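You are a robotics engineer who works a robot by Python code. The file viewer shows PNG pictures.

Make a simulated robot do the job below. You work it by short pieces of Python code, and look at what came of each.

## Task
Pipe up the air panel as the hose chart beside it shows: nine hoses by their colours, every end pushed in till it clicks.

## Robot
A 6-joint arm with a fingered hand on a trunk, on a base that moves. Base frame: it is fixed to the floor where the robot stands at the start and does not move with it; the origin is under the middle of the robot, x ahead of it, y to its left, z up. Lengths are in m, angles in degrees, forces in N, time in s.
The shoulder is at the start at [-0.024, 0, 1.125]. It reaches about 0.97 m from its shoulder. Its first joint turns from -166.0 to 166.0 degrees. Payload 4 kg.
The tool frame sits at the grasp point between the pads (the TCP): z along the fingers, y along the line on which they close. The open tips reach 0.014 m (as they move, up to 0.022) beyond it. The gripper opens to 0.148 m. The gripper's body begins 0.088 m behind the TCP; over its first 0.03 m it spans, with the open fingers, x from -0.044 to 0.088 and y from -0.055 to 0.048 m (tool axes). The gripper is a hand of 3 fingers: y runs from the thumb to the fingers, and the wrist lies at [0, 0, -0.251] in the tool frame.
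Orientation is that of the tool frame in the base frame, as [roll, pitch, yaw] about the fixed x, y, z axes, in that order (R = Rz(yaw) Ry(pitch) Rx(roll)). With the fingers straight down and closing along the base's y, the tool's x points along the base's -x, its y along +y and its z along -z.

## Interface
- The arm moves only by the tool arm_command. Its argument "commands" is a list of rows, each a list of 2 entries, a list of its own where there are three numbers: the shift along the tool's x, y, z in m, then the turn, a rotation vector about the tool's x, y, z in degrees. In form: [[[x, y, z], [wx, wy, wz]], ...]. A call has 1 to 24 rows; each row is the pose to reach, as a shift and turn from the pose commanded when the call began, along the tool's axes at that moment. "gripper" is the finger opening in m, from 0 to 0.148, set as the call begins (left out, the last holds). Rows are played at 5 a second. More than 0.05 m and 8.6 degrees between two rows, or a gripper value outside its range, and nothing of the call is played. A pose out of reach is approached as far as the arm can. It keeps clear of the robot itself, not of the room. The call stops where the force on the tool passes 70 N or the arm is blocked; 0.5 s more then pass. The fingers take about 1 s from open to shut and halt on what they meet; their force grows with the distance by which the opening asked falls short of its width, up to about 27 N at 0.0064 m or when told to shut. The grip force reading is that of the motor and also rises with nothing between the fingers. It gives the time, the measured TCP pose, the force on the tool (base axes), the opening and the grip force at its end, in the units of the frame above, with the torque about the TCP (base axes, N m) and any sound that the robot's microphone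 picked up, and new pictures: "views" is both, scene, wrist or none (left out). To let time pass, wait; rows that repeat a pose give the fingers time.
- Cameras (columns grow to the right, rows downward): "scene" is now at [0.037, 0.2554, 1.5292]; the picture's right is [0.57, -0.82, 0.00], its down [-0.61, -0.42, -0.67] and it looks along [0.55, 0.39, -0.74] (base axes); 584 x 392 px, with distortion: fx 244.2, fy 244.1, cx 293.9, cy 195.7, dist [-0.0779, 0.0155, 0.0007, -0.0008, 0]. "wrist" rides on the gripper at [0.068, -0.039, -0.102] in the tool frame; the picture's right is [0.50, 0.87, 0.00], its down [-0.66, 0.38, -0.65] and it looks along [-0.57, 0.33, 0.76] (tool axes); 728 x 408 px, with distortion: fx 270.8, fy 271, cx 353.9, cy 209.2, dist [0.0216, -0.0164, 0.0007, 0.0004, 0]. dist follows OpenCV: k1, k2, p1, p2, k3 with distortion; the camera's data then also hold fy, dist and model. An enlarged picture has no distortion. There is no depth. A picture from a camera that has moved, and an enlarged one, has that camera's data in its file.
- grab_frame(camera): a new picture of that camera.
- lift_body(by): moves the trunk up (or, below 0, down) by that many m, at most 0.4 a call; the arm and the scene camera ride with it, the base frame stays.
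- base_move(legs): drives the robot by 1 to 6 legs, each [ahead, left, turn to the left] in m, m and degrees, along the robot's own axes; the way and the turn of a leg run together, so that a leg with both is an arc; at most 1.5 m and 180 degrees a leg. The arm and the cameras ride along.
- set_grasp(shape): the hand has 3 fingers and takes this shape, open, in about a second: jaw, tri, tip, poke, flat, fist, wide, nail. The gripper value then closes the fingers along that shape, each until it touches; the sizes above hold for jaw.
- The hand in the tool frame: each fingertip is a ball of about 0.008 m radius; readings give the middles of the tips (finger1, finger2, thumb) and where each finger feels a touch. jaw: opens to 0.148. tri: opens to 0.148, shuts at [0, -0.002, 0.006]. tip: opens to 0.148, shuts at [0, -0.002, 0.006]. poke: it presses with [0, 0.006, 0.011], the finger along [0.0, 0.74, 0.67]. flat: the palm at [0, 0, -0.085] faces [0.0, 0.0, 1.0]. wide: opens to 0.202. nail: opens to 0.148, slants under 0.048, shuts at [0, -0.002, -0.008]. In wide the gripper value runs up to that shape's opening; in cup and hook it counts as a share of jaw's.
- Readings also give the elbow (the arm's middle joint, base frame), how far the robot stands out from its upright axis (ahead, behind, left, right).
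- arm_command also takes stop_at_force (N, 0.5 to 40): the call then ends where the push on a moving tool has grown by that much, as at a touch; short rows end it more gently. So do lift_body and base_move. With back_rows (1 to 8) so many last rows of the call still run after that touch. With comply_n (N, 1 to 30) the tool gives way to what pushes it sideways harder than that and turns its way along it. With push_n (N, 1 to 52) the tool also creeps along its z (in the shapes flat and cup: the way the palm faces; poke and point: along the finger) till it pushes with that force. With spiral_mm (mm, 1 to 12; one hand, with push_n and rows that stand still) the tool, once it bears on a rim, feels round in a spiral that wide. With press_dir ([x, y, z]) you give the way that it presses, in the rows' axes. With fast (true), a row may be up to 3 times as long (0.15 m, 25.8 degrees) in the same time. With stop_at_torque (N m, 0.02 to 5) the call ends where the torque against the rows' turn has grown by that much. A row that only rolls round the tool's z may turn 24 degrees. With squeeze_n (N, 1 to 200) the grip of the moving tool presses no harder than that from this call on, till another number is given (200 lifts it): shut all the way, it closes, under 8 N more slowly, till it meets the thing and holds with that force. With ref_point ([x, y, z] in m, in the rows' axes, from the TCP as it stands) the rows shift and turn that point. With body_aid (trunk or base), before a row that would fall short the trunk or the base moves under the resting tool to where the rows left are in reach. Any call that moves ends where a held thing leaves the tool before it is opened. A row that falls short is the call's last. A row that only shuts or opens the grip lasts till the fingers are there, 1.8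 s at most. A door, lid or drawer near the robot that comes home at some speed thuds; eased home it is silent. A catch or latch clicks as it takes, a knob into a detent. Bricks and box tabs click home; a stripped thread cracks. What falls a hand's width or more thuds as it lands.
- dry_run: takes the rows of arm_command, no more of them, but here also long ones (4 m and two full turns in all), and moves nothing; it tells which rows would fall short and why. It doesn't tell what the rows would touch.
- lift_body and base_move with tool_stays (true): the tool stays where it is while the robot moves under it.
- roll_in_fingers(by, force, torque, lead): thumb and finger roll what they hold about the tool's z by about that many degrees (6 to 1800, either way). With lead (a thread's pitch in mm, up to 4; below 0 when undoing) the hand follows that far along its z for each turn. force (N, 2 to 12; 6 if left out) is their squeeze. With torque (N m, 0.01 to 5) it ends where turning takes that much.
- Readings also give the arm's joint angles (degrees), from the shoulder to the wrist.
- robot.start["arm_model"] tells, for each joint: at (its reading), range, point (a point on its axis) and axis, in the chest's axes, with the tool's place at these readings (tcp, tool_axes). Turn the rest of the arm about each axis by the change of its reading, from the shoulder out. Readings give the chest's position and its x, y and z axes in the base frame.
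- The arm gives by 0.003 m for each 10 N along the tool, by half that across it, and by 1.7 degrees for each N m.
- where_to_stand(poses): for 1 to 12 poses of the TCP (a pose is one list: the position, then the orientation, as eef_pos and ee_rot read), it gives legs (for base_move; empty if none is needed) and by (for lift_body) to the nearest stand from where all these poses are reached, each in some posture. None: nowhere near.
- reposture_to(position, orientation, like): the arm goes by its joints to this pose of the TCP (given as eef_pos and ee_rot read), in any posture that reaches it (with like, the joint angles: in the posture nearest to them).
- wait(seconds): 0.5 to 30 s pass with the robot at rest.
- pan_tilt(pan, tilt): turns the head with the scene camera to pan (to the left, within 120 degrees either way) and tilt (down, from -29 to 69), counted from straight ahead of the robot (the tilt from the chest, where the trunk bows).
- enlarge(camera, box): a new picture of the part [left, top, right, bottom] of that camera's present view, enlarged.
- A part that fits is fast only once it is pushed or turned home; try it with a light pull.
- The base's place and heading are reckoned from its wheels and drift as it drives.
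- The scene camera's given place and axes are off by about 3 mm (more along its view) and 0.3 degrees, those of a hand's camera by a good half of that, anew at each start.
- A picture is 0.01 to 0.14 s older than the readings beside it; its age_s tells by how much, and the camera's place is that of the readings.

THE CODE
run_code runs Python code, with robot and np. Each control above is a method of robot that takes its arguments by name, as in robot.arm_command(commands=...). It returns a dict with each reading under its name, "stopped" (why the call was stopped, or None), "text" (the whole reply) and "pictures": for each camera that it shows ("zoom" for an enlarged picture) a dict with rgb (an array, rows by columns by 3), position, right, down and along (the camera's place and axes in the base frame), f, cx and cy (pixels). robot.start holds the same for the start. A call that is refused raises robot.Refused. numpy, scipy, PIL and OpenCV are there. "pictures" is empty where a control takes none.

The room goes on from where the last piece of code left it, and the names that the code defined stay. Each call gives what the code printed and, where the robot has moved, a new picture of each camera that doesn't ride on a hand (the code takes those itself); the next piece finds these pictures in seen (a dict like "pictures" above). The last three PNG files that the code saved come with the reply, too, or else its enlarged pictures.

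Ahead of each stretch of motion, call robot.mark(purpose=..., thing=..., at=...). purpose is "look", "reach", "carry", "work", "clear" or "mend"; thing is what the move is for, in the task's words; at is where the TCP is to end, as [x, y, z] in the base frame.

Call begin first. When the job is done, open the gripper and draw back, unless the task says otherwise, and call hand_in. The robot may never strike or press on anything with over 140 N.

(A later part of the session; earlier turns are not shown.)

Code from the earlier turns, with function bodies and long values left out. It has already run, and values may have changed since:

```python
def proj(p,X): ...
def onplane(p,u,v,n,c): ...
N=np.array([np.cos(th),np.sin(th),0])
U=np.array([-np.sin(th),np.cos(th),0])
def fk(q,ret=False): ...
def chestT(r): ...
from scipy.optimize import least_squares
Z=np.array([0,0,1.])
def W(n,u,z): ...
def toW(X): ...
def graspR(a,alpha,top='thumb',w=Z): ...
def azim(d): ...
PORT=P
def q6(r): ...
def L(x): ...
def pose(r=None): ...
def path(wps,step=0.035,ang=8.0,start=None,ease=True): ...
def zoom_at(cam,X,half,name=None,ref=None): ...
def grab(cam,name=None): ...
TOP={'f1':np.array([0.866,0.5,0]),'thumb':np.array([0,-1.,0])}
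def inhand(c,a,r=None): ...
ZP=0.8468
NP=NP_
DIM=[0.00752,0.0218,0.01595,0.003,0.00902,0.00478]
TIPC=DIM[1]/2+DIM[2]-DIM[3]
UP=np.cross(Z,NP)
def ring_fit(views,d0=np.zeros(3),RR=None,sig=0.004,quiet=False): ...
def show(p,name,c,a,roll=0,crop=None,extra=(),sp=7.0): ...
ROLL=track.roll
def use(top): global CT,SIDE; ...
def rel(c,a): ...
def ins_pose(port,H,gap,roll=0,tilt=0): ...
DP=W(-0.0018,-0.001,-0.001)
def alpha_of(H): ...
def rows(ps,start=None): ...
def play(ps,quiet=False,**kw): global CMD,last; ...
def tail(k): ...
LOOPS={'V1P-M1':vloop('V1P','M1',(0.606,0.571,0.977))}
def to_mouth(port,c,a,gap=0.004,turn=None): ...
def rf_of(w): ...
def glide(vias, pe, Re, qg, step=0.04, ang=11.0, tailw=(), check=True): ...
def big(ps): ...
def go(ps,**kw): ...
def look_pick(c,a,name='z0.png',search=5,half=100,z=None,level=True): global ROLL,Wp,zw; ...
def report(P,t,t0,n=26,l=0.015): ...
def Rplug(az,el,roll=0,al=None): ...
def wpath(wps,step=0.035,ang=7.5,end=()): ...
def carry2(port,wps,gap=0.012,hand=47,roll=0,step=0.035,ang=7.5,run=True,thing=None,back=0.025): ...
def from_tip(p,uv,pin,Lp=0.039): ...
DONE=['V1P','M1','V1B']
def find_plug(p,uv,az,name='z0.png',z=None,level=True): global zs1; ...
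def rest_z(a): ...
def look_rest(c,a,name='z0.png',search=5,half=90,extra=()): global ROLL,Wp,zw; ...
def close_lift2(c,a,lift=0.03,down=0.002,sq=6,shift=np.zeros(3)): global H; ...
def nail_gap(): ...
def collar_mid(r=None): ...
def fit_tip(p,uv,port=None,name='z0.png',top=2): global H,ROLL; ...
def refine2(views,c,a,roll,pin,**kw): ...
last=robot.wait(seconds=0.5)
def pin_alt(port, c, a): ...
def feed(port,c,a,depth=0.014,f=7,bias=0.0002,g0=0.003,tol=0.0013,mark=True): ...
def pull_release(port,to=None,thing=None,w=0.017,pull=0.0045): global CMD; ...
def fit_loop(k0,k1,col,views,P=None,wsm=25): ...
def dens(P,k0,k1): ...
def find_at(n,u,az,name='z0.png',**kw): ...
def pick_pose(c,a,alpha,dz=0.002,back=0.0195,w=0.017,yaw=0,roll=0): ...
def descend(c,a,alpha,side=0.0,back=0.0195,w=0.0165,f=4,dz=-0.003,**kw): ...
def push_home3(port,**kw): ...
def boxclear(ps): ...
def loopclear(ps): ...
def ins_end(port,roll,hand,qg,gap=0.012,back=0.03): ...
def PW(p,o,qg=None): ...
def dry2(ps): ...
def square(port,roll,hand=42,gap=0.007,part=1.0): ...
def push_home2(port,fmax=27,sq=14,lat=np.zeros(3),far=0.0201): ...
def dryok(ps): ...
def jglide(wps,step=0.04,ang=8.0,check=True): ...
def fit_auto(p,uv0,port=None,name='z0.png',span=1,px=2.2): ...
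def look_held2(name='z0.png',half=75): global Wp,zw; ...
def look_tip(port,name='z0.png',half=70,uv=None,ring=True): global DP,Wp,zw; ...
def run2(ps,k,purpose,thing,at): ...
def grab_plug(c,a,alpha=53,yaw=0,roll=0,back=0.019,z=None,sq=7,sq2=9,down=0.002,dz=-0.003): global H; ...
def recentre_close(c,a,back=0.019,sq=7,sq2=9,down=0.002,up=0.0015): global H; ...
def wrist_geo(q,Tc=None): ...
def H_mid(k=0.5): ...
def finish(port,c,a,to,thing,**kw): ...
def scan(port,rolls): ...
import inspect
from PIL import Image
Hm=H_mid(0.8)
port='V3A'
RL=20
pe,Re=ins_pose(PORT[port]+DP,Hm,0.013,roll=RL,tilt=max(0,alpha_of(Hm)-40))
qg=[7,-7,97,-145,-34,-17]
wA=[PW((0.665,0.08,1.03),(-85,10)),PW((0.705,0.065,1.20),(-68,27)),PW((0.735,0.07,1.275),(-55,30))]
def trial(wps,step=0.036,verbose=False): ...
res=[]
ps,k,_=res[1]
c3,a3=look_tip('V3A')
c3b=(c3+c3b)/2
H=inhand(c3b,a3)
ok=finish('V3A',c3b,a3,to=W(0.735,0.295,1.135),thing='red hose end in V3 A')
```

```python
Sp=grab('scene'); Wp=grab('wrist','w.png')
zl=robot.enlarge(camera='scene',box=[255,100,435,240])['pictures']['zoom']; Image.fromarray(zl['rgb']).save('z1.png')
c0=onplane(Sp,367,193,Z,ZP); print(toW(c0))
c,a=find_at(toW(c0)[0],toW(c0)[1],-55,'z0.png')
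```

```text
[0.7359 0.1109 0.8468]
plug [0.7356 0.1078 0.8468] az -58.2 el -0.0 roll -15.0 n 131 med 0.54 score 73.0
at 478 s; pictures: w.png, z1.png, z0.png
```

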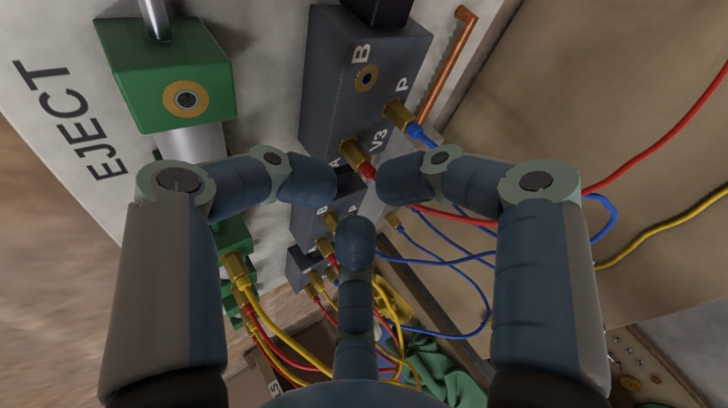

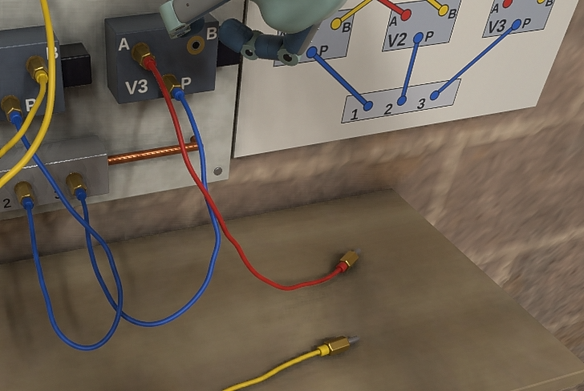

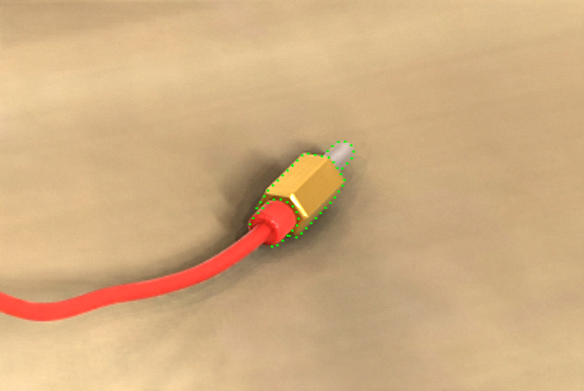

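```python
pg,Rg,mid=pick_pose(c,a,53,yaw=0)
# the hanging red strand, roughly
X=np.array([tail('V3A'),[0.735,0.328,1.07],[0.70,0.32,1.02],[0.69,0.295,0.96],[0.69,0.25,0.90],[0.70,0.19,0.865],[0.715,0.14,0.85]])
LOOPS['redfree']=np.concatenate([np.linspace(X[i],X[i+1],6) for i in range(len(X)-2)])
best=None
for via in [[(W(0.725,0.19,1.08),graspR(azim(-25),30,CT),[0,-8,110,-70,22,-100])],
            [(W(0.73,0.245,1.13),ins_pose(PORT['V3A'],H,0.013,roll=35)[1],[22,-6,96,-115,-45,-35]),(W(0.725,0.17,1.05),graspR(azim(-28),32,CT),[0,-8,110,-70,22,-100])]]:
    ps=jglide(via+[(pg+Z*0.075-a*0.005,Rg,[0,15,85,-45,60,-100]),(pg+Z*0.03,Rg,None)],ang=8.3,step=0.04)
    print(len(ps),jglide.Q[:,3].round().tolist()); 
    if len(ps)<=24 and dryok(ps) and best is None: best=ps
print([toW(p).round(3).tolist() for p,R in best])
```

```text
wp [0.725 0.19  1.08 ] [   6.  -12.  107.  -50.   21. -121.] 0.0
  wp [0.729 0.119 0.922] [   8.   10.   92.  -37.   46. -108.] 0.0
  wp [0.731 0.115 0.877] [   9.   13.   95.  -41.   41. -103.] 0.0
rows 16 j5 [-39.0, -33.0, -26.0, -20.0, -12.0, -5.0, 5.0, 14.0, 22.0, 29.0, 35.0, 40.0, 44.0, 46.0, 43.0, 41.0] box 0.045 {'V1P-M1': 0.234, 'V1B-FR': 0.08, 'V1A-FL': 0.151, 'V2P-M2': 0.136, 'V2A-CL': 0.156, 'V2B-CR': 0.112, 'V3P-M3': 0.041, 'redfree': 0.042}
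16 [-137.0, -126.0, -115.0, -104.0, -92.0, -80.0, -66.0, -55.0, -49.0, -45.0, -42.0, -39.0, -38.0, -37.0, -39.0, -41.0]
would fall short: row 7, 8, 9, 10, 11, 12, 13 (row 7: the arm can't take that pose from this posture; short by 0.013 m and 4.0 degrees; another posture of the arm reaches the last pose; with body_aid the robot looks for a place from which the rows are in reach)
  wp [0.73  0.245 1.13 ] [  26.   -7.   91. -122.  -53.  -27.] 0.0
  wp [0.725 0.17  1.05 ] [   8.  -10.  108.  -53.   20. -116.] 0.0
  wp [0.729 0.119 0.922] [   8.   10.   92.  -37.   46. -108.] 0.0
  wp [0.731 0.115 0.877] [   9.   13.   95.  -41.   41. -103.] 0.0
rows 17 j5 [-46.0, -52.0, -51.0, -44.0, -35.0, -25.0, -15.0, -5.0, 6.0, 17.0, 25.0, 32.0, 38.0, 43.0, 46.0, 43.0, 41.0] box 0.043 {'V1P-M1': 0.236, 'V1B-FR': 0.089, 'V1A-FL': 0.16, 'V2P-M2': 0.136, 'V2A-CL': 0.165, 'V2B-CR': 0.121, 'V3P-M3': 0.041, 'redfree': 0.042}
17 [-138.0, -127.0, -114.0, -103.0, -93.0, -85.0, -77.0, -70.0, -62.0, -55.0, -50.0, -45.0, -42.0, -38.0, -37.0, -39.0, -41.0]
every row is in reach
[[0.737, 0.282, 1.135], [0.731, 0.255, 1.132], [0.729, 0.234, 1.126], [0.728, 0.221, 1.119], [0.727, 0.212, 1.112], [0.726, 0.205, 1.104], [0.726, 0.198, 1.095], [0.726, 0.191, 1.085], [0.725, 0.184, 1.073], [0.725, 0.175, 1.057], [0.725, 0.163, 1.039], [0.725, 0.152, 1.018], [0.726, 0.14, 0.994], [0.727, 0.129, 0.963], [0.729, 0.119, 0.925], [0.73, 0.116, 0.891], [0.731, 0.115, 0.877]]
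at 478 s; pictures: scene
```

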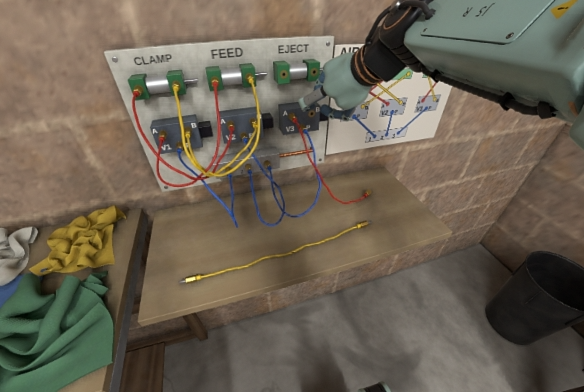

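```python
robot.mark(purpose='reach',thing='free end of the red hose from V3 A',at=L(pg))
go(best,gripper=0.017)
c1,a1=look_rest(c,a)
```

```text
t 479.9 tcp [0.7272 0.1875 1.0784] F [ 0.5 -0.3  0.5] w 0.0162 grip 0.1 q [ 14. -14. 114. -78.  -1. -90.] 
   !! out of reach, approached as far as the arm can: row 9 (row 9: the arm can't take that pose from this posture; short by 0.009 m and 5.0 degrees)
    off cmd mm [ -4.1  72.8 201. ] deg [-12.4 -29.1  37.6]
plug [0.735  0.1108 0.847 ] az -59.1 el -0.0 roll -7.0 score 136.0
tips C,A,B (along,side,up) mm [[-69.0, 116.6, 222.5], [-69.2, 94.6, 204.6], [-88.3, 115.4, 201.5]] alpha 49.3
touch [None, None, None]
at 480 s; pictures: scene, w.png, z0.png
```

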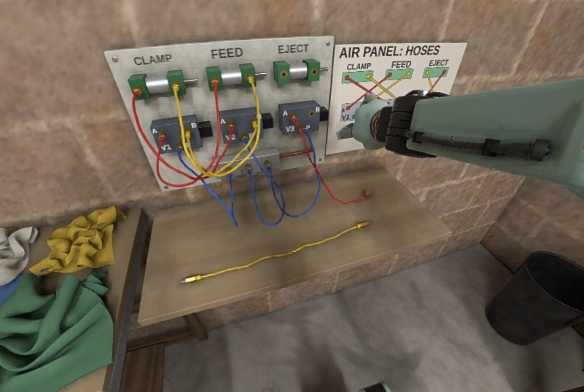

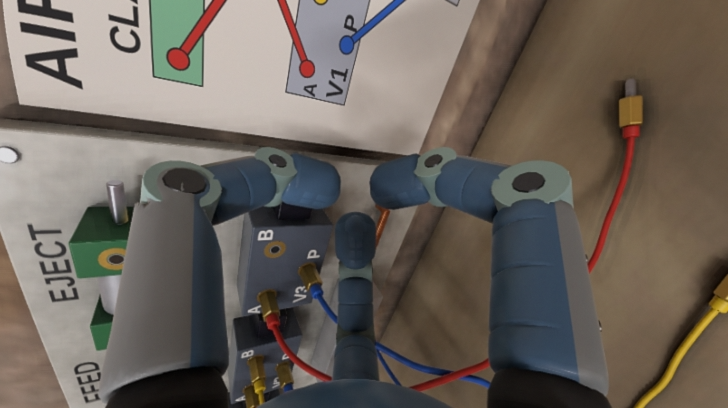

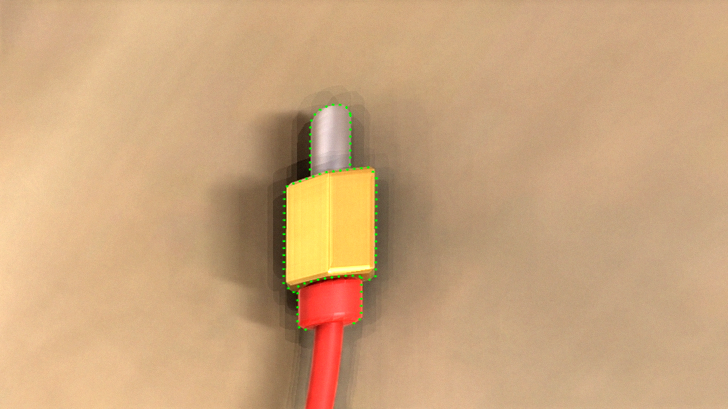

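```python
print(last['text'])
CMD=pose()
print(robot.dry_run(commands=[[[0,0,0],[0,0,0]]])['text'])
print(pose()[0]+np.array(last['fingertips'])@pose()[1].T)
c,a=c1,a1
pg,Rg,mid=pick_pose(c,a,53,yaw=0)
Tc=chestT(last); q0=q6(last); print(q0)
for qv in ([10,-11,110,-72,18,-97],):
    T=Tc@fk(np.array(qv,float)); print(toW(T[:3,3]))
    ps=jglide([(W(0.725,0.168,1.045),T[:3,:3],qv),(pg+Z*0.075-a*0.005,Rg,[0,15,85,-45,60,-100]),(pg+Z*0.03,Rg,None)],ang=8.3,step=0.04)
    print(jglide.Q.round()); dryok(ps)
```

```text
clock: 479.9
eef_pos: [0.6706, 0.3381, 1.0784]
ee_rot: [-112.9, 8.1, -95.1]
ft_force: [0.6, -0.2, 0.5]
moment: [0.02, -0.02, -0.04]
gripper_width: 0.0162
grasp_force: 0.1
shape: nail
fingertips: [[0.0138, 0.0084, -0.008], [-0.0146, 0.0082, -0.0088], [-0.0001, -0.0164, -0.0081]]
joint angles: [13.6, -13.9, 0.0, 113.5, -78.0, -0.7, -90.1]
elbow: [0.1047, 0.3553, 1.2751]
out of reach, approached as far as the arm can: row 9 (row 9: the arm can't take that pose from this posture; short by 0.009 m and 5.0 degrees)
joints allow a turn about the tool's z of: [330.0, -160.0]
trunk travel left (down, up): [-0.057, 0.26]
robot x, y, heading: [0.0929, 0.3428, 12.0]
stands out: [0.577, 0.315, 0.356, 0.26]
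chest position: [0.0434, 0.331, 0.9094]
chest axes: [[0.9506, 0.2042, -0.2339], [-0.2101, 0.9777, 0.0], [0.2287, 0.0491, 0.9723]]
head pan, tilt: [-17.9, 40.0]
every row is in reach
fingertips at the last pose, as now bent (base frame): [[0.658, 0.326, 1.074], [0.661, 0.354, 1.078], [0.669, 0.336, 1.098]]
[[0.6588 0.3261 1.0719]
 [0.6607 0.3541 1.0764]
 [0.6693 0.3357 1.0965]]
[ 13.6 -13.9 113.5 -78.   -0.7 -90.1]
[0.7205 0.145  1.069 ]
  wp [0.725 0.168 1.045] [  6. -10. 112. -84.  21. -83.] 0.0
  wp [0.728 0.122 0.923] [   8.   10.   91.  -37.   47. -107.] 0.0
  wp [0.731 0.118 0.878] [   8.   13.   95.  -41.   42. -102.] 0.0
rows 11 j5 [2.0, 8.0, 15.0, 25.0, 32.0, 37.0, 41.0, 45.0, 47.0, 44.0, 42.0] box 0.071 {'V1P-M1': 0.232, 'V1B-FR': 0.109, 'V1A-FL': 0.176, 'V2P-M2': 0.132, 'V2A-CL': 0.191, 'V2B-CR': 0.152, 'V3P-M3': 0.037, 'redfree': 0.042}
[[  13.  -13.  113.  -53.    2. -115.]
 [  11.  -13.  112.  -67.    8. -102.]
 [   8.  -11.  112.  -79.   15.  -89.]
 [   5.   -8.  112.  -82.   25.  -84.]
 [   3.   -5.  108.  -73.   32.  -89.]
 [   3.   -2.  104.  -63.   37.  -94.]
 [   4.    2.   99.  -53.   41.  -99.]
 [   6.    5.   94.  -43.   45. -104.]
 [   8.   10.   91.  -37.   47. -107.]
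 [   8.   12.   93.  -39.   44. -104.]
 [   8.   13.   95.  -41.   42. -102.]]
every row is in reach
at 480 s; pictures: scene
```

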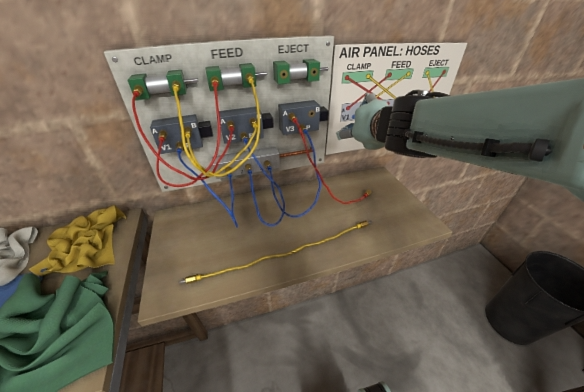

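```python
src=inspect.getsource(jglide).replace("Q=[q0];","q0=q6(last) if abs(q6(last)[4])<6 else q0; Q=[q0];"); exec(src)
src=inspect.getsource(play).replace("CMD=(np.array(cur[-1][0]),cur[-1][1])\n","CMD=(np.array(cur[-1][0]),cur[-1][1])\n        if 'out of reach' in last['text']: CMD=pose(); last['stopped']='short'; break\n"); exec(src)
qv=[8,-10,111,-74,20,-94]; T=Tc@fk(np.array(qv,float))
ps=jglide([(W(0.725,0.162,1.04),T[:3,:3],qv),(pg+Z*0.075-a*0.005,Rg,[0,15,85,-45,60,-100]),(pg+Z*0.03,Rg,None)],ang=8.3,step=0.04)
print(jglide.Q.round())
if dryok(ps):
    robot.mark(purpose='reach',thing='free end of the red hose from V3 A',at=L(pg))
    go(ps)
    if not last['stopped']: c1,a1=look_rest(c,a)
```

```text
wp [0.725 0.162 1.04 ] [  7.  -9. 112. -78.  21. -89.] 0.0
  wp [0.728 0.122 0.923] [   8.   10.   91.  -37.   47. -107.] 0.0
  wp [0.731 0.118 0.878] [   8.   13.   95.  -41.   42. -102.] 0.0
rows 10 j5 [5.0, 15.0, 25.0, 32.0, 37.0, 41.0, 45.0, 47.0, 44.0, 42.0] box 0.071 {'V1P-M1': 0.232, 'V1B-FR': 0.111, 'V1A-FL': 0.179, 'V2P-M2': 0.132, 'V2A-CL': 0.193, 'V2B-CR': 0.152, 'V3P-M3': 0.037, 'redfree': 0.042}
[[  12.  -13.  113.  -78.    5.  -90.]
 [   8.  -11.  112.  -78.   15.  -89.]
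 [   6.   -8.  111.  -77.   25.  -89.]
 [   4.   -4.  107.  -70.   32.  -93.]
 [   4.   -1.  103.  -61.   37.  -97.]
 [   5.    2.   99.  -52.   41. -101.]
 [   6.    6.   94.  -43.   45. -105.]
 [   8.   10.   91.  -37.   47. -107.]
 [   8.   12.   93.  -39.   44. -104.]
 [   8.   13.   95.  -41.   42. -102.]]
every row is in reach
t 482.4 tcp [0.7293 0.118  0.8776] F [0.7 0.9 0. ] w 0.0162 grip 0.1 q [   8.   13.   94.  -40.   42. -102.] 
    off cmd mm [-1.5  0.2  0. ] deg [ 0.3 -0.2 -0.1]
plug [0.7343 0.1099 0.8475] az -59.1 el -1.1 roll -7.0 score 114.0
tips C,A,B (along,side,up) mm [[-2.1, 0.1, 46.3], [-21.7, -13.8, 31.0], [-21.9, 14.6, 31.8]] alpha 52.1
touch [None, None, None]
at 482 s; pictures: scene, w.png, z0.png
```

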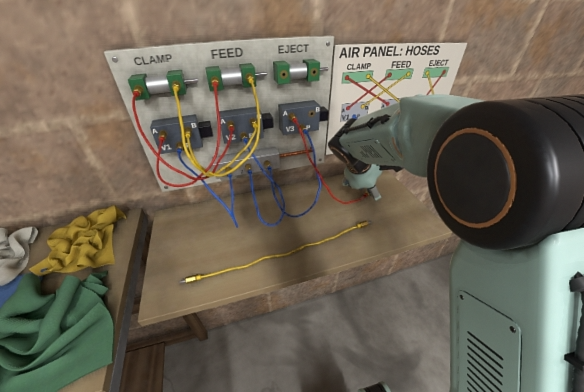

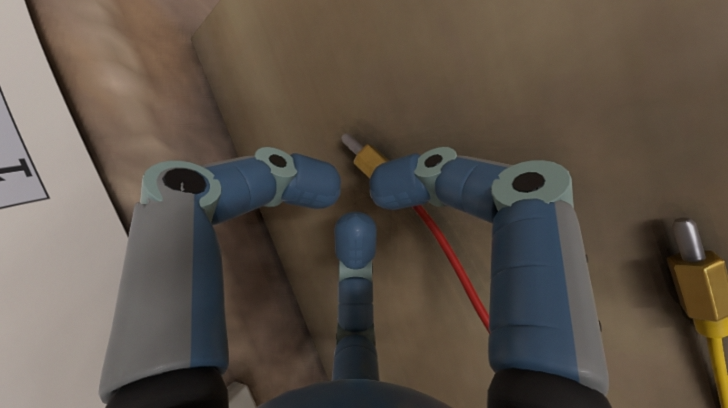

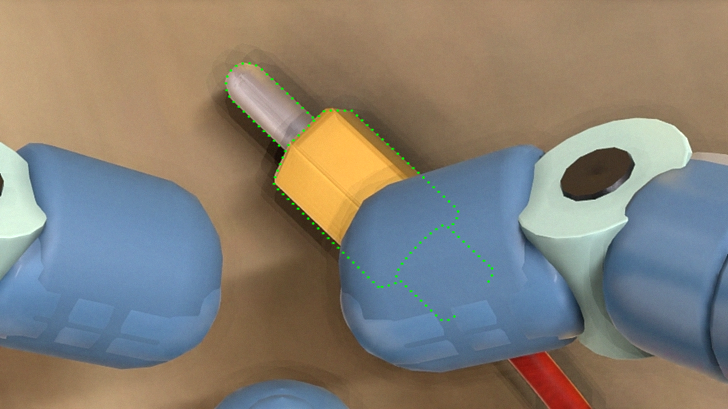

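```python
c2,a2,ok=grab_plug(c1,a1,alpha=53,yaw=0,back=0.0195)
print(ok, alpha_of(H))
```

```text
t 484.7 tcp [0.7311 0.1173 0.848 ] F [-0.   0.3  1.3] w 0.016 grip 0.0 q [   8.   15.   96.  -42.   40. -100.] | stopped in row 7: the force on the tool changed by as much a
    off cmd mm [0.1 0.3 0. ] deg [0.2 0.1 0.1]
tips C,A,B (along,side,up) mm [[0.3, 1.1, 16.6], [-19.5, -12.8, 1.7], [-19.9, 15.6, 2.5]] alpha 53.2
touch [None, None, [-32.3, 32.8, -8.7]]
plug [0.7355 0.111  0.8475] az -59.6 el -0.0 roll 43.0 n 200 med 0.46 score 119.0
tips C,A,B (along,side,up) mm [[0.9, -0.4, 16.6], [-19.0, -14.5, 2.0], [-19.6, 13.9, 2.8]] alpha 54.3
touch [None, None, [-32.4, 31.1, -8.0]]
t 485.8 tcp [0.7293 0.118  0.8478] F [-0.4 -0.1  4.1] w 0.0097 grip 5.9 q [   8.   15.   96.  -42.   40. -100.] 
    off cmd mm [-1.7  1.   1.8] deg [ 0.1 -0.1  0.1]
tips C,A,B (along,side,up) mm [[-5.1, -1.8, 14.8], [-18.5, -12.4, 2.8], [-18.4, 9.5, 4.0]] alpha 54.1
touch [[-4.8, -1.9, 5.5], [-15.8, -6.3, -2.5], [-15.3, 2.4, -1.7]]
t 487.1 tcp [0.7308 0.1166 0.8777] F [-0.9  1.2 -1. ] w 0.0073 grip 9.1 q [   9.   13.   94.  -38.   43. -104.] 
    off cmd mm [-0.2 -0.3 -0.3] deg [ 0.2  0.1 -0.1]
[[0.0112, 0.0049, -0.0078], [-0.0098, 0.0047, -0.0084], [0.0004, -0.0105, -0.0095]] [[0.0045, 0.0058, -0.0026], [-0.0041, 0.0047, -0.0033], [-0.001, -0.0038, -0.0022]] 0.008698275691193054
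plug [0.7341 0.1111 0.8763] az -58.4 el -9.2 roll 54.0 n 63 med 0.64 score 33.0 pin along -12.3 off 0.1 
tips C,A,B (along,side,up) mm [[-5.8, -0.3, 14.5], [-15.7, -11.0, 2.4], [-15.7, 10.0, 3.0]] alpha 45.1
touch [[-5.4, 1.1, 4.6], [-12.5, -4.3, -1.9], [-12.1, 4.3, -0.6]]
True 45.0721092538213
at 487 s; pictures: scene, z1.png, w.png, z0.png
```

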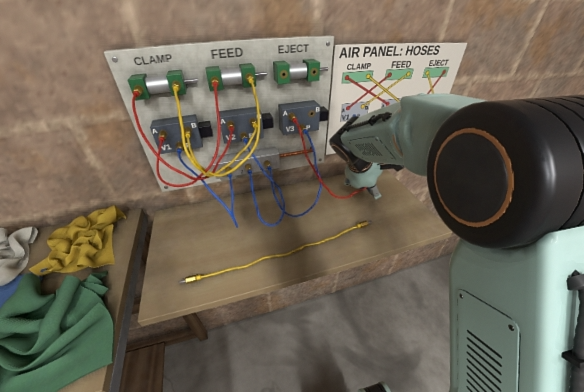

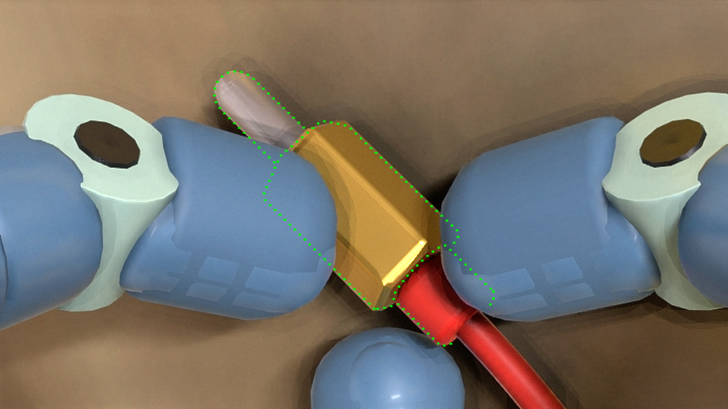

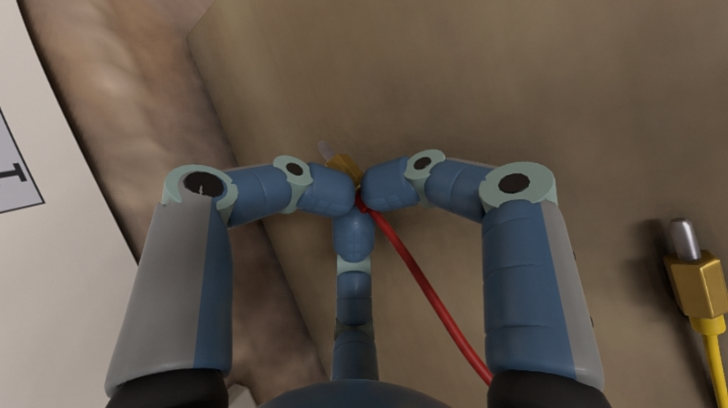

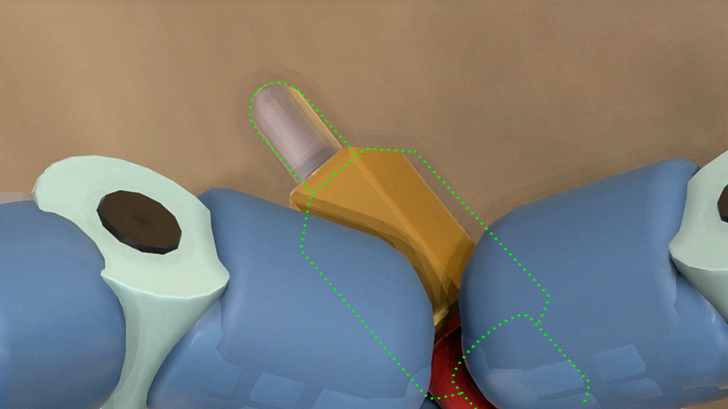

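```python
Wp=grab('wrist'); pin=collar_mid(); zw=zoom_at('wrist',pin+0.022*(pose()[1]@(0.7*TOP[CT]+[0,0,0.7])),75,None,Wp)
c3,a3=fit_tip(zw,(274,108),None,'z0.png',top=3); print(alpha_of(H),H)
del LOOPS['redfree']
```

```text
plug [0.7374 0.1102 0.8753] az -59.4 el -15.6 roll 3.0 n 119 med 0.41 score 78.0 pin along -14.9 off 2.8 
plug [0.7365 0.1102 0.8759] az -58.6 el -15.3 roll 40.0 n 108 med 0.35 score 64.0 pin along -14.4 off 2.2 
plug [0.7338 0.1111 0.8765] az -58.4 el -9.1 roll 54.0 n 65 med 0.79 score 31.0 pin along -12.1 off 0.2 
tips C,A,B (along,side,up) mm [[-10.0, -2.8, 14.0], [-18.3, -13.6, 1.0], [-18.7, 7.4, 1.5]] alpha 38.7
touch [[-8.5, -1.4, 4.2], [-14.8, -6.9, -3.0], [-14.7, 1.7, -1.7]]
38.66404402367928 (array([-0.0024, -0.0058,  0.0071]), array([ 0.0032, -0.6247,  0.7808]))
at 487 s; pictures: z0.png
```

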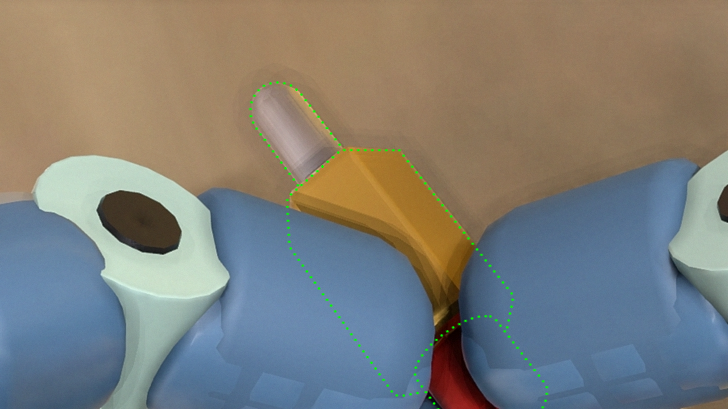

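```python
def WQ(pw,q456,q0=(12,-8,105)):
    Tc=chestT(last); p=W(*pw); s=least_squares(lambda y:((Tc@fk(np.r_[y,q456]))[:3,3]-p)*100,np.array(q0,float)); q=np.r_[s.x,q456]; return (p,(Tc@fk(q))[:3,:3],q.tolist())
def axinfo(ps):
    o=[]
    for p,R in ps:
        a_=R@H[1]; o.append((int(np.degrees(np.arctan2(a_@U,a_@N))),int(np.degrees(np.arcsin(a_[2])))))
    return o
qg=[22,1,74,-123,-57,-17]
E=ins_end('ER',40,39,qg,back=0.016); pe,Re=E[-1][:2]; print(toW(pe))
ps=jglide([WQ((0.735,0.145,0.975),(-58,35,-100)),WQ((0.73,0.20,1.10),(-76,-28,-70)),(pe-UP*0.035-NP*0.025-Z*0.022,E[0][1],qg)]+E)
print(len(ps)); print([toW(p).round(3).tolist() for p,R in ps]); print(jglide.Q.round()); print(axinfo(ps)); dryok(ps[:24])
```

```text
[0.7521 0.2748 1.1835]
  wp [0.735 0.145 0.975] [   5.    1.  102.  -58.   35. -100.] 0.0
  wp [0.73 0.2  1.1 ] [ 24. -13. 114. -76. -28. -70.] 0.0
  wp [0.727 0.24  1.162] [  31.   -6.   88. -114.  -60.  -30.] 0.0
  wp [0.736 0.275 1.184] [  25.   -7.   85. -119.  -57.  -23.] 0.0
  wp [0.752 0.275 1.184] [  24.   -5.   82. -120.  -56.  -22.] 0.0
rows 16 j5 [42.0, 40.0, 37.0, 31.0, 22.0, 13.0, 3.0, -7.0, -18.0, -28.0, -39.0, -49.0, -57.0, -59.0, -57.0, -56.0] box 0.033 {'V1P-M1': 0.232, 'V1B-FR': 0.111, 'V1A-FL': 0.178, 'V2P-M2': 0.135, 'V2A-CL': 0.186, 'V2B-CR': 0.149, 'V3P-M3': 0.039}
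16
[[0.732, 0.121, 0.895], [0.734, 0.131, 0.928], [0.735, 0.141, 0.963], [0.735, 0.152, 0.995], [0.734, 0.161, 1.018], [0.734, 0.169, 1.036], [0.733, 0.176, 1.051], [0.732, 0.183, 1.067], [0.731, 0.191, 1.082], [0.73, 0.2, 1.101], [0.729, 0.209, 1.118], [0.728, 0.217, 1.132], [0.727, 0.227, 1.146], [0.728, 0.25, 1.169], [0.738, 0.275, 1.184], [0.752, 0.275, 1.184]]
[[   8.   11.   95.  -42.   42. -104.]
 [   6.    7.   98.  -49.   40. -103.]
 [   5.    2.  101.  -56.   37. -101.]
 [   5.   -2.  105.  -61.   31.  -98.]
 [   7.   -6.  108.  -64.   22.  -95.]
 [  10.   -9.  111.  -66.   13.  -91.]
 [  13.  -11.  113.  -67.    3.  -87.]
 [  17.  -12.  114.  -69.   -7.  -82.]
 [  21.  -13.  115.  -72.  -18.  -77.]
 [  25.  -13.  114.  -76.  -28.  -70.]
 [  29.  -11.  110.  -85.  -39.  -60.]
 [  31.   -9.  103.  -95.  -49.  -50.]
 [  32.   -7.   95. -106.  -57.  -39.]
 [  30.   -6.   87. -116.  -59.  -28.]
 [  25.   -7.   85. -119.  -57.  -23.]
 [  24.   -5.   82. -120.  -56.  -22.]]
[(-56, -12), (-51, -7), (-45, -2), (-40, 2), (-36, 5), (-33, 8), (-30, 10), (-27, 12), (-24, 13), (-20, 14), (-14, 12), (-8, 9), (-2, 3), (0, 0), (0, 0), (0, 0)]
every row is in reach
at 487 s; pictures: scene
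```

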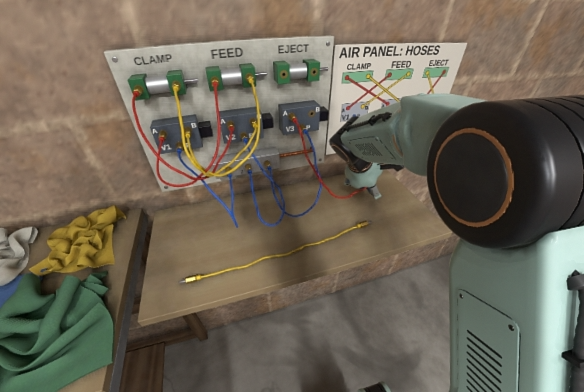

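```python
robot.mark(purpose='carry',thing='red hose end to the right port of the EJECT cylinder',at=L(pe))
go(ps)
print(last['fingertips'],last.get('touch'),nail_gap())
if not last['stopped']:
    c3,a3=look_tip('ER'); c3b=pin_alt('ER',c3,a3)
```

```text
t 491.0 tcp [0.7516 0.2752 1.1829] F [ 0.6  0.1 -0.2] w 0.0071 grip 8.4 q [  24.   -5.   82. -120.  -56.  -22.] 
    off cmd mm [-0.5  0.4 -0.6] deg [ 0.   0.1 -0.1]
[[0.0112, 0.0049, -0.0086], [-0.0103, 0.0055, -0.0086], [0.0, -0.0098, -0.0082]] [[0.0051, 0.0063, -0.004], [-0.0036, 0.0042, -0.004], [0.0001, -0.0041, -0.0007]] 0.008949860334105778
panel offset mm [-0.5  1.5 -0.7] [('ER', 72)] rms 0.03
plug [0.7604 0.2747 1.1835] az 0.7 el 6.7 roll 6.0 n 53 med 0.6 score 29.0 pin along -15.4 off 0.7 tip gap 0.0139 left -0.0022 up 0.0005
tips C,A,B (along,side,up) mm [[-8.1, 0.7, 12.7], [-19.4, -9.5, 2.2], [-17.9, 11.9, 1.9]] alpha 43.4
touch [[-6.5, 0.5, 3.4], [-16.4, -3.6, -1.9], [-14.2, 4.9, -0.4]]
by touch: scale 1.0 tip gap 0.0139 left -0.0022 up 0.0005
at 491 s; pictures: scene, w.png, z0.png
```

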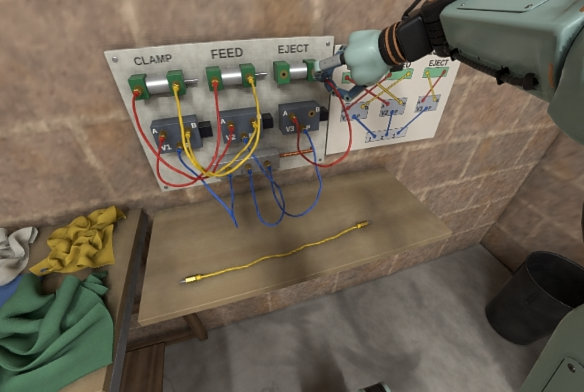

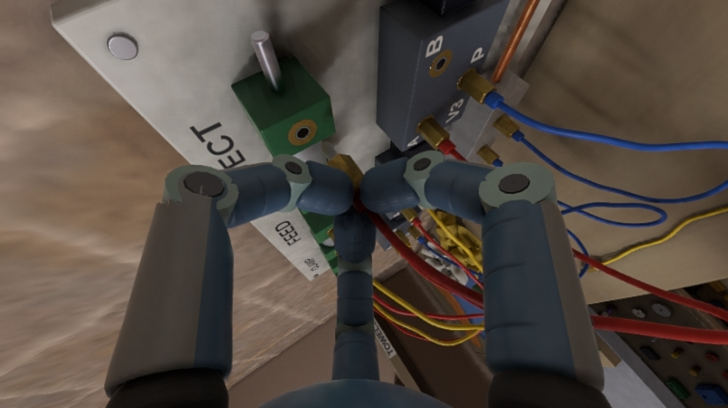

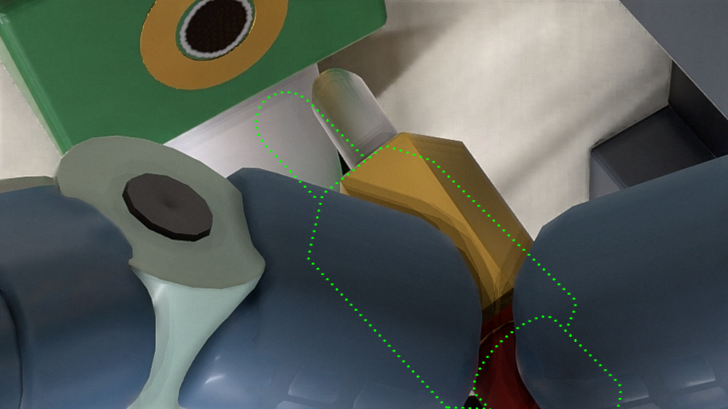

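```python
c3,a3=fit_tip(zw,(338,96),'ER','z0.png',top=3); c3b=pin_alt('ER',c3,a3); print(alpha_of(H),H)
zs=zoom_at('scene',PORT['ER']-NP*0.02,30,None,grab('scene')); show(zs,'z1.png',c3,a3,ROLL)
```

```text
plug [0.7619 0.2762 1.1816] az 2.8 el -4.2 roll 19.0 n 112 med 0.47 score 81.0 pin along -17.0 off 0.8 tip gap 0.0123 left 0.0003 up -0.0059
plug [0.7632 0.2778 1.181 ] az 5.1 el -4.3 roll 19.0 n 115 med 0.4 score 78.0 pin along -18.5 off 1.4 tip gap 0.0111 left 0.0028 up -0.0065
plug [0.7632 0.2777 1.181 ] az 5.1 el -4.4 roll 19.0 n 117 med 0.42 score 77.0 pin along -18.4 off 1.3 tip gap 0.0112 left 0.0027 up -0.0065
tips C,A,B (along,side,up) mm [[-11.9, -0.0, 13.4], [-20.3, -11.3, 1.4], [-20.7, 10.2, 0.9]] alpha 33.4
touch [[-8.8, -0.1, 4.6], [-17.2, -5.2, -2.3], [-16.1, 3.5, -0.6]]
by touch: scale 0.995 tip gap 0.0128 left -0.0003 up -0.0057
33.401867672341155 (array([ 0.    , -0.0051,  0.0091]), array([ 0.005 , -0.5505,  0.8348]))
at 491 s; pictures: z0.png, z1.png
```

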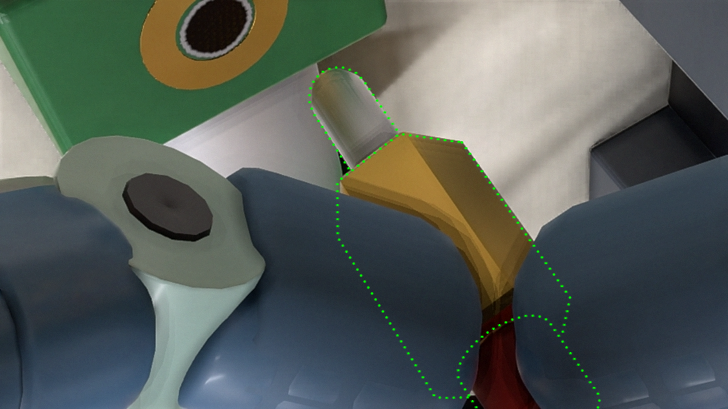

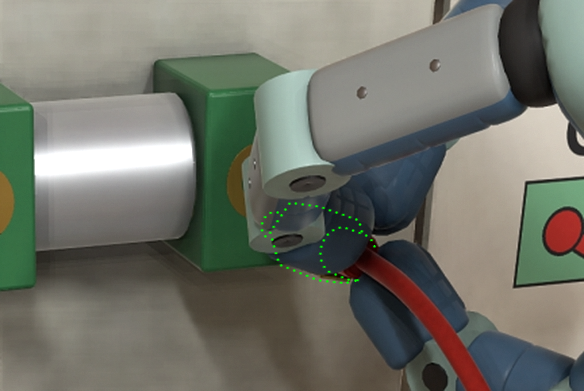

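```python
c3b=(c3+c3b)/2; H=inhand(c3b,a3)
square('ER',40,gap=0.006)
c3,a3=look_tip('ER'); c3b=pin_alt('ER',c3,a3)
```

```text
q min [  22.   -7.   85. -118.  -52.  -25.] max [  23.   -6.   87. -116.  -49.  -23.] maxstep [1. 1. 2. 2. 4. 2.]
box 0.009
t 491.9 tcp [0.7582 0.2782 1.1849] F [ 0.5  0.2 -0.1] w 0.0071 grip 8.4 q [  22.   -7.   87. -117.  -48.  -24.] 
    off cmd mm [-0.1  1.3 -1.7] deg [ 0.1  0.3 -0. ]
panel offset mm [-0.6  0.6 -1.3] [('ER', 67)] rms 0.02
plug [0.7683 0.2781 1.1846] az -0.6 el 0.4 roll 19.0 n 84 med 0.23 score 68.0 pin along -17.1 off 0.2 tip gap 0.0057 left 0.0017 up -0.0004
tips C,A,B (along,side,up) mm [[-11.4, 0.2, 13.0], [-20.0, -11.0, 1.1], [-20.3, 10.5, 0.6]] alpha 34.0
touch [[-7.9, 0.4, 4.9], [-16.8, -3.6, -1.9], [-16.8, 3.8, -1.0]]
by touch: scale 1.0 tip gap 0.0057 left 0.0017 up -0.0004
at 492 s; pictures: scene, w.png, z0.png
```

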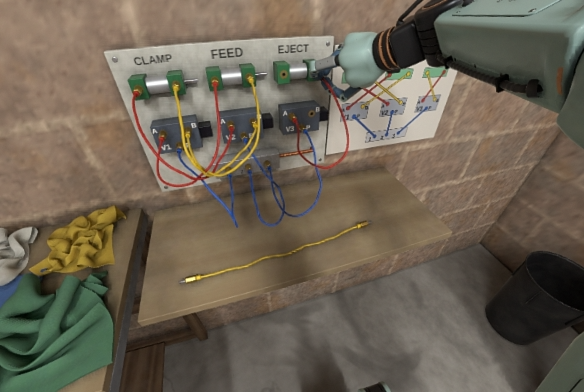

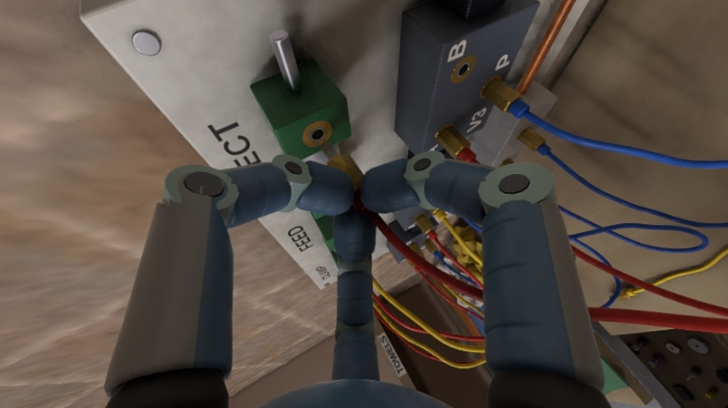

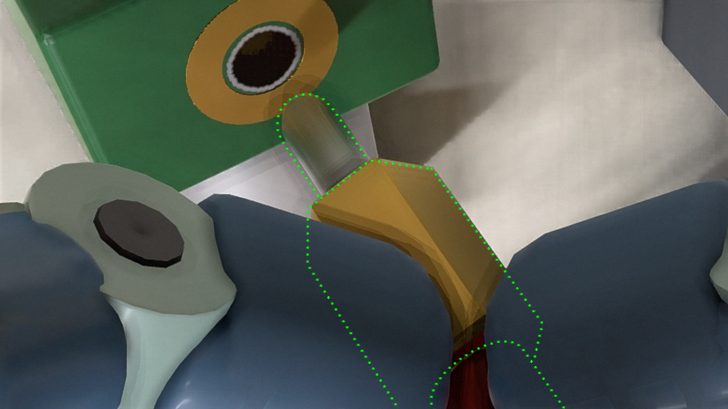

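```python
c3b=(c3+c3b)/2; H=inhand(c3b,a3)
ok=finish('ER',c3b,a3,to=W(0.738,0.232,1.222),thing='red hose end in the right port of EJECT'); print(ok,DONE)
```

```text
tip gap 0.0021 left -0.0006 up 0.0028
tip gap 0.0024 left -0.0005 up -0.002
t 494.8 tcp [0.7656 0.2769 1.1846] F [-2.9  1.1  0.3] w 0.0062 grip 9.2 q [  22.   -6.   85. -117.  -48.  -24.] | stopped in row 5: the force on the tool changed by as much a
    off cmd mm [ 0.   0.9 -1.7] deg [0.1 0.3 0.1]
tip gap -0.0017 left 0.0005 up -0.0008
[[0.0105, 0.0045, -0.0068], [-0.0103, 0.0055, -0.0086], [-0.0004, -0.0061, -0.0123]] [[0.005, 0.0047, -0.0043], [-0.0044, 0.0045, -0.0043], [-0.0011, -0.0011, -0.0052]]
shallow 0.0016673014490827375
False ['V1P', 'M1', 'V1B', 'FR', 'V1A', 'FL', 'M2', 'V2P', 'V2A', 'CL', 'V2B', 'CR', 'M3', 'V3P', 'V3A']
at 495 s; pictures: scene, z0.png
```

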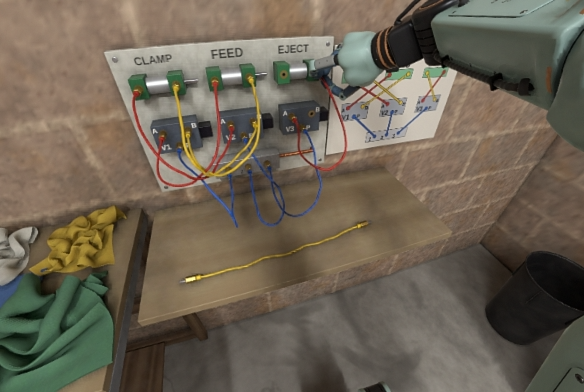

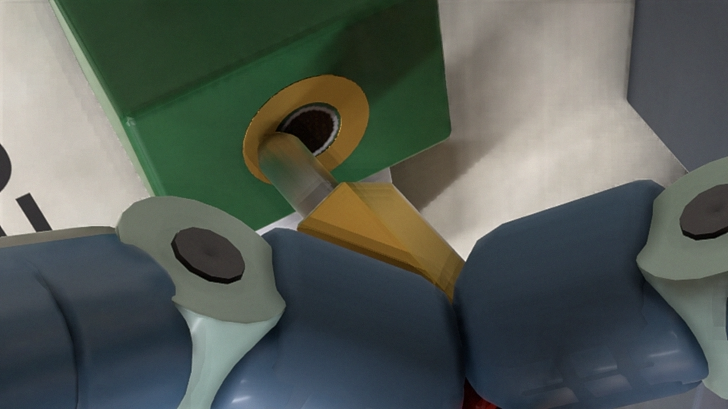

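```python
Wp=grab('wrist','w.png'); zw=zoom_at('wrist',PORT['ER']+DP-NP*0.008,70,None,Wp); Image.fromarray(zw['rgb']).save('z1.png')
DP=ring_fit([('ER',zoom_at('wrist',PORT['ER']+DP,61,None,Wp))],DP); print(proj(zw,PORT['ER']+DP))
zs=zoom_at('scene',PORT['ER']-NP*0.02,25,None,grab('scene')); Image.fromarray(zs['rgb']).save('z2.png')
```

```text
panel offset mm [-1.   0.8 -0.4] [('ER', 57)] rms 0.05
[322.2446 158.6031]
at 495 s; pictures: w.png, z1.png, z2.png
```

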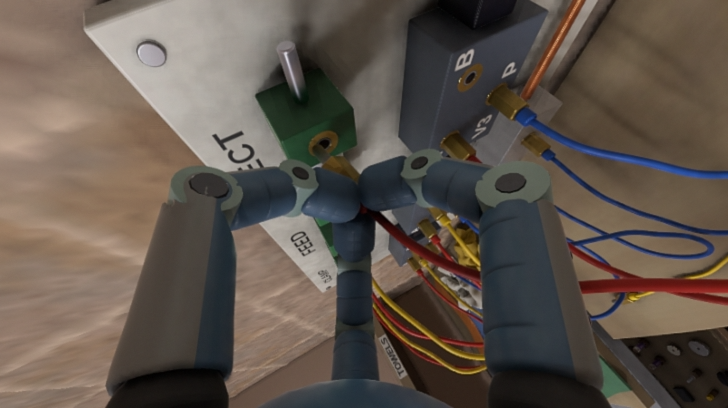

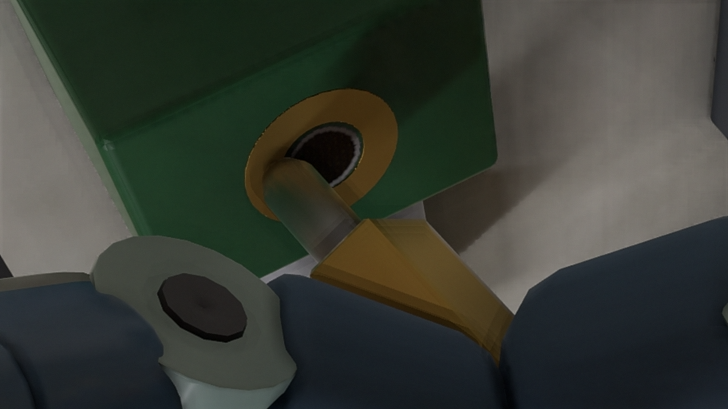

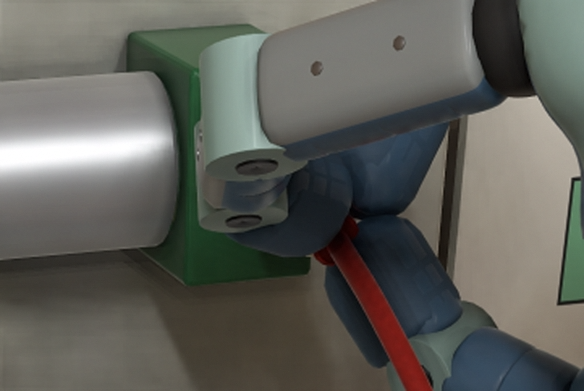

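```python
c3,a3=fit_tip(zw,(293,187),'ER','z0.png',top=3); c3b=pin_alt('ER',c3,a3); print(alpha_of(H),DIM,TIPC)
# ball centre on the plane one radius before the port face
B=onplane(zw,293,187,NP,(PORT['ER']+DP)@NP-DIM[3]); print('contact estimate',(toW(B-PORT['ER']-DP)*1e3).round(1))
```

```text
plug [0.7733 0.275  1.1878] az -7.2 el 10.5 roll 19.0 n 69 med 0.21 score 58.0 pin along -14.6 off 0.8 tip gap 0.0009 left -0.0042 up 0.0061
plug [0.7733 0.2751 1.1878] az -7.2 el 10.6 roll 20.0 n 70 med 0.22 score 58.0 pin along -14.6 off 0.8 tip gap 0.0009 left -0.0041 up 0.0061
plug [0.7733 0.2751 1.1878] az -7.2 el 10.6 roll 20.0 n 70 med 0.19 score 58.0 pin along -14.6 off 0.8 tip gap 0.0009 left -0.0041 up 0.0061
tips C,A,B (along,side,up) mm [[-12.5, 0.1, 11.2], [-16.6, -10.7, -0.1], [-18.0, 10.1, 0.5]] alpha 46.1
touch [[-11.1, 0.7, 2.6], [-14.8, -5.3, -2.0], [-14.4, 4.1, -1.9]]
by touch: scale 1.002 tip gap 0.0007 left -0.0039 up 0.006
46.09339086370726 [0.00752, 0.0218, 0.01595, 0.003, 0.00902, 0.00478] 0.02385
contact estimate [-3.  -1.4  4.4]
at 495 s; pictures: z0.png
```

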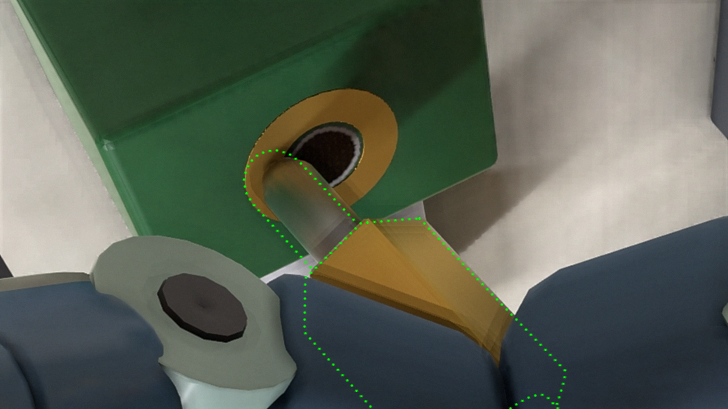

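```python
pin=collar_mid(); d=B-pin; print(np.linalg.norm(d)-TIPC)
a3=d/np.linalg.norm(d); c3=B-a3*TIPC; print(np.degrees(np.arctan2(a3@U,a3@N)),np.degrees(np.arcsin(a3[2])))
show(zw,'z0.png',c3,a3,np.radians(19)); rel(c3,a3)
```

```text
0.015011239777918895
-2.84264250343687 9.013310014474023
tips C,A,B (along,side,up) mm [[-13.7, 0.6, 11.9], [-17.4, -10.1, 0.3], [-18.0, 10.8, 0.9]] alpha 42.3
touch [[-11.7, 1.2, 3.5], [-15.3, -4.7, -1.5], [-14.6, 4.7, -1.3]]
at 495 s; pictures: z0.png
```

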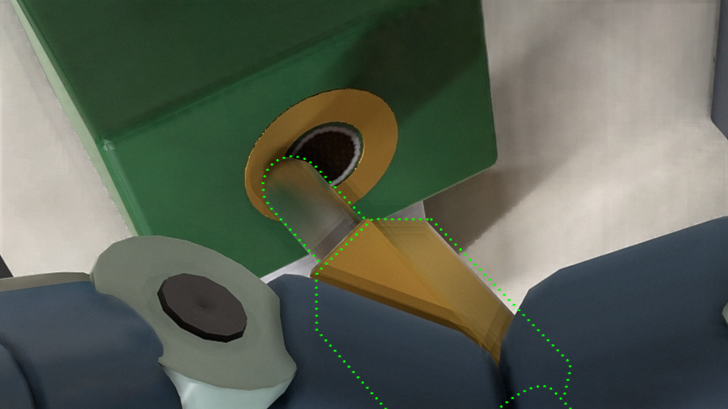

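```python
H=inhand(c3,a3)
pe,Re=ins_pose(PORT['ER']+DP,H,0.005,roll=40,tilt=2); p_,R_=CMD; pm,Rm_=pose(); pe=pe+(p_-pm)*0.6
ps=path([(p_-NP*0.003,R_),(pe,Re)],step=0.004,ang=3.0,start=CMD); print(len(ps),boxclear([(pe+NP*0.022,Re)]))
robot.mark(purpose='mend',thing='red hose end into the right port of EJECT',at=L(pe+NP*0.021)); play(ps+[ps[-1]])
print(last['fingertips'],last.get('touch'))
c3,a3=look_tip('ER'); c3b=pin_alt('ER',c3,a3)
```

```text
5 0.005
t 496.1 tcp [0.7604 0.2772 1.1863] F [ 0.5 -0.6  0.4] w 0.006 grip 8.9 q [  22.   -3.   77. -127.  -57.  -12.] 
    off cmd mm [ 0.4 -0.   0.8] deg [-0.   0.1  0.2]
[[0.0098, 0.0044, -0.0085], [-0.01, 0.004, -0.0081], [-0.0003, -0.0073, -0.0107]] [[0.0038, 0.0051, -0.0042], [-0.0037, 0.0046, -0.0036], [-0.0013, -0.0018, -0.0053]]
panel offset mm [-0.8  0.5  0.3] [('ER', 65)] rms 0.04
plug [0.7704 0.2773 1.1867] az -3.0 el -1.4 roll 20.0 n 91 med 0.64 score 57.0 pin along -16.2 off 0.9 tip gap 0.0034 left 0.0001 up -0.0006
tips C,A,B (along,side,up) mm [[-13.3, -0.6, 12.4], [-19.4, -10.6, 2.1], [-18.5, 9.2, 2.2]] alpha 40.9
touch [[-12.8, 0.4, 4.7], [-16.5, -4.6, -1.2], [-15.6, 2.9, -1.2]]
by touch: scale 0.995 tip gap 0.0039 left -0.0005 up -0.0004
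at 496 s; pictures: scene, w.png, z0.png
```

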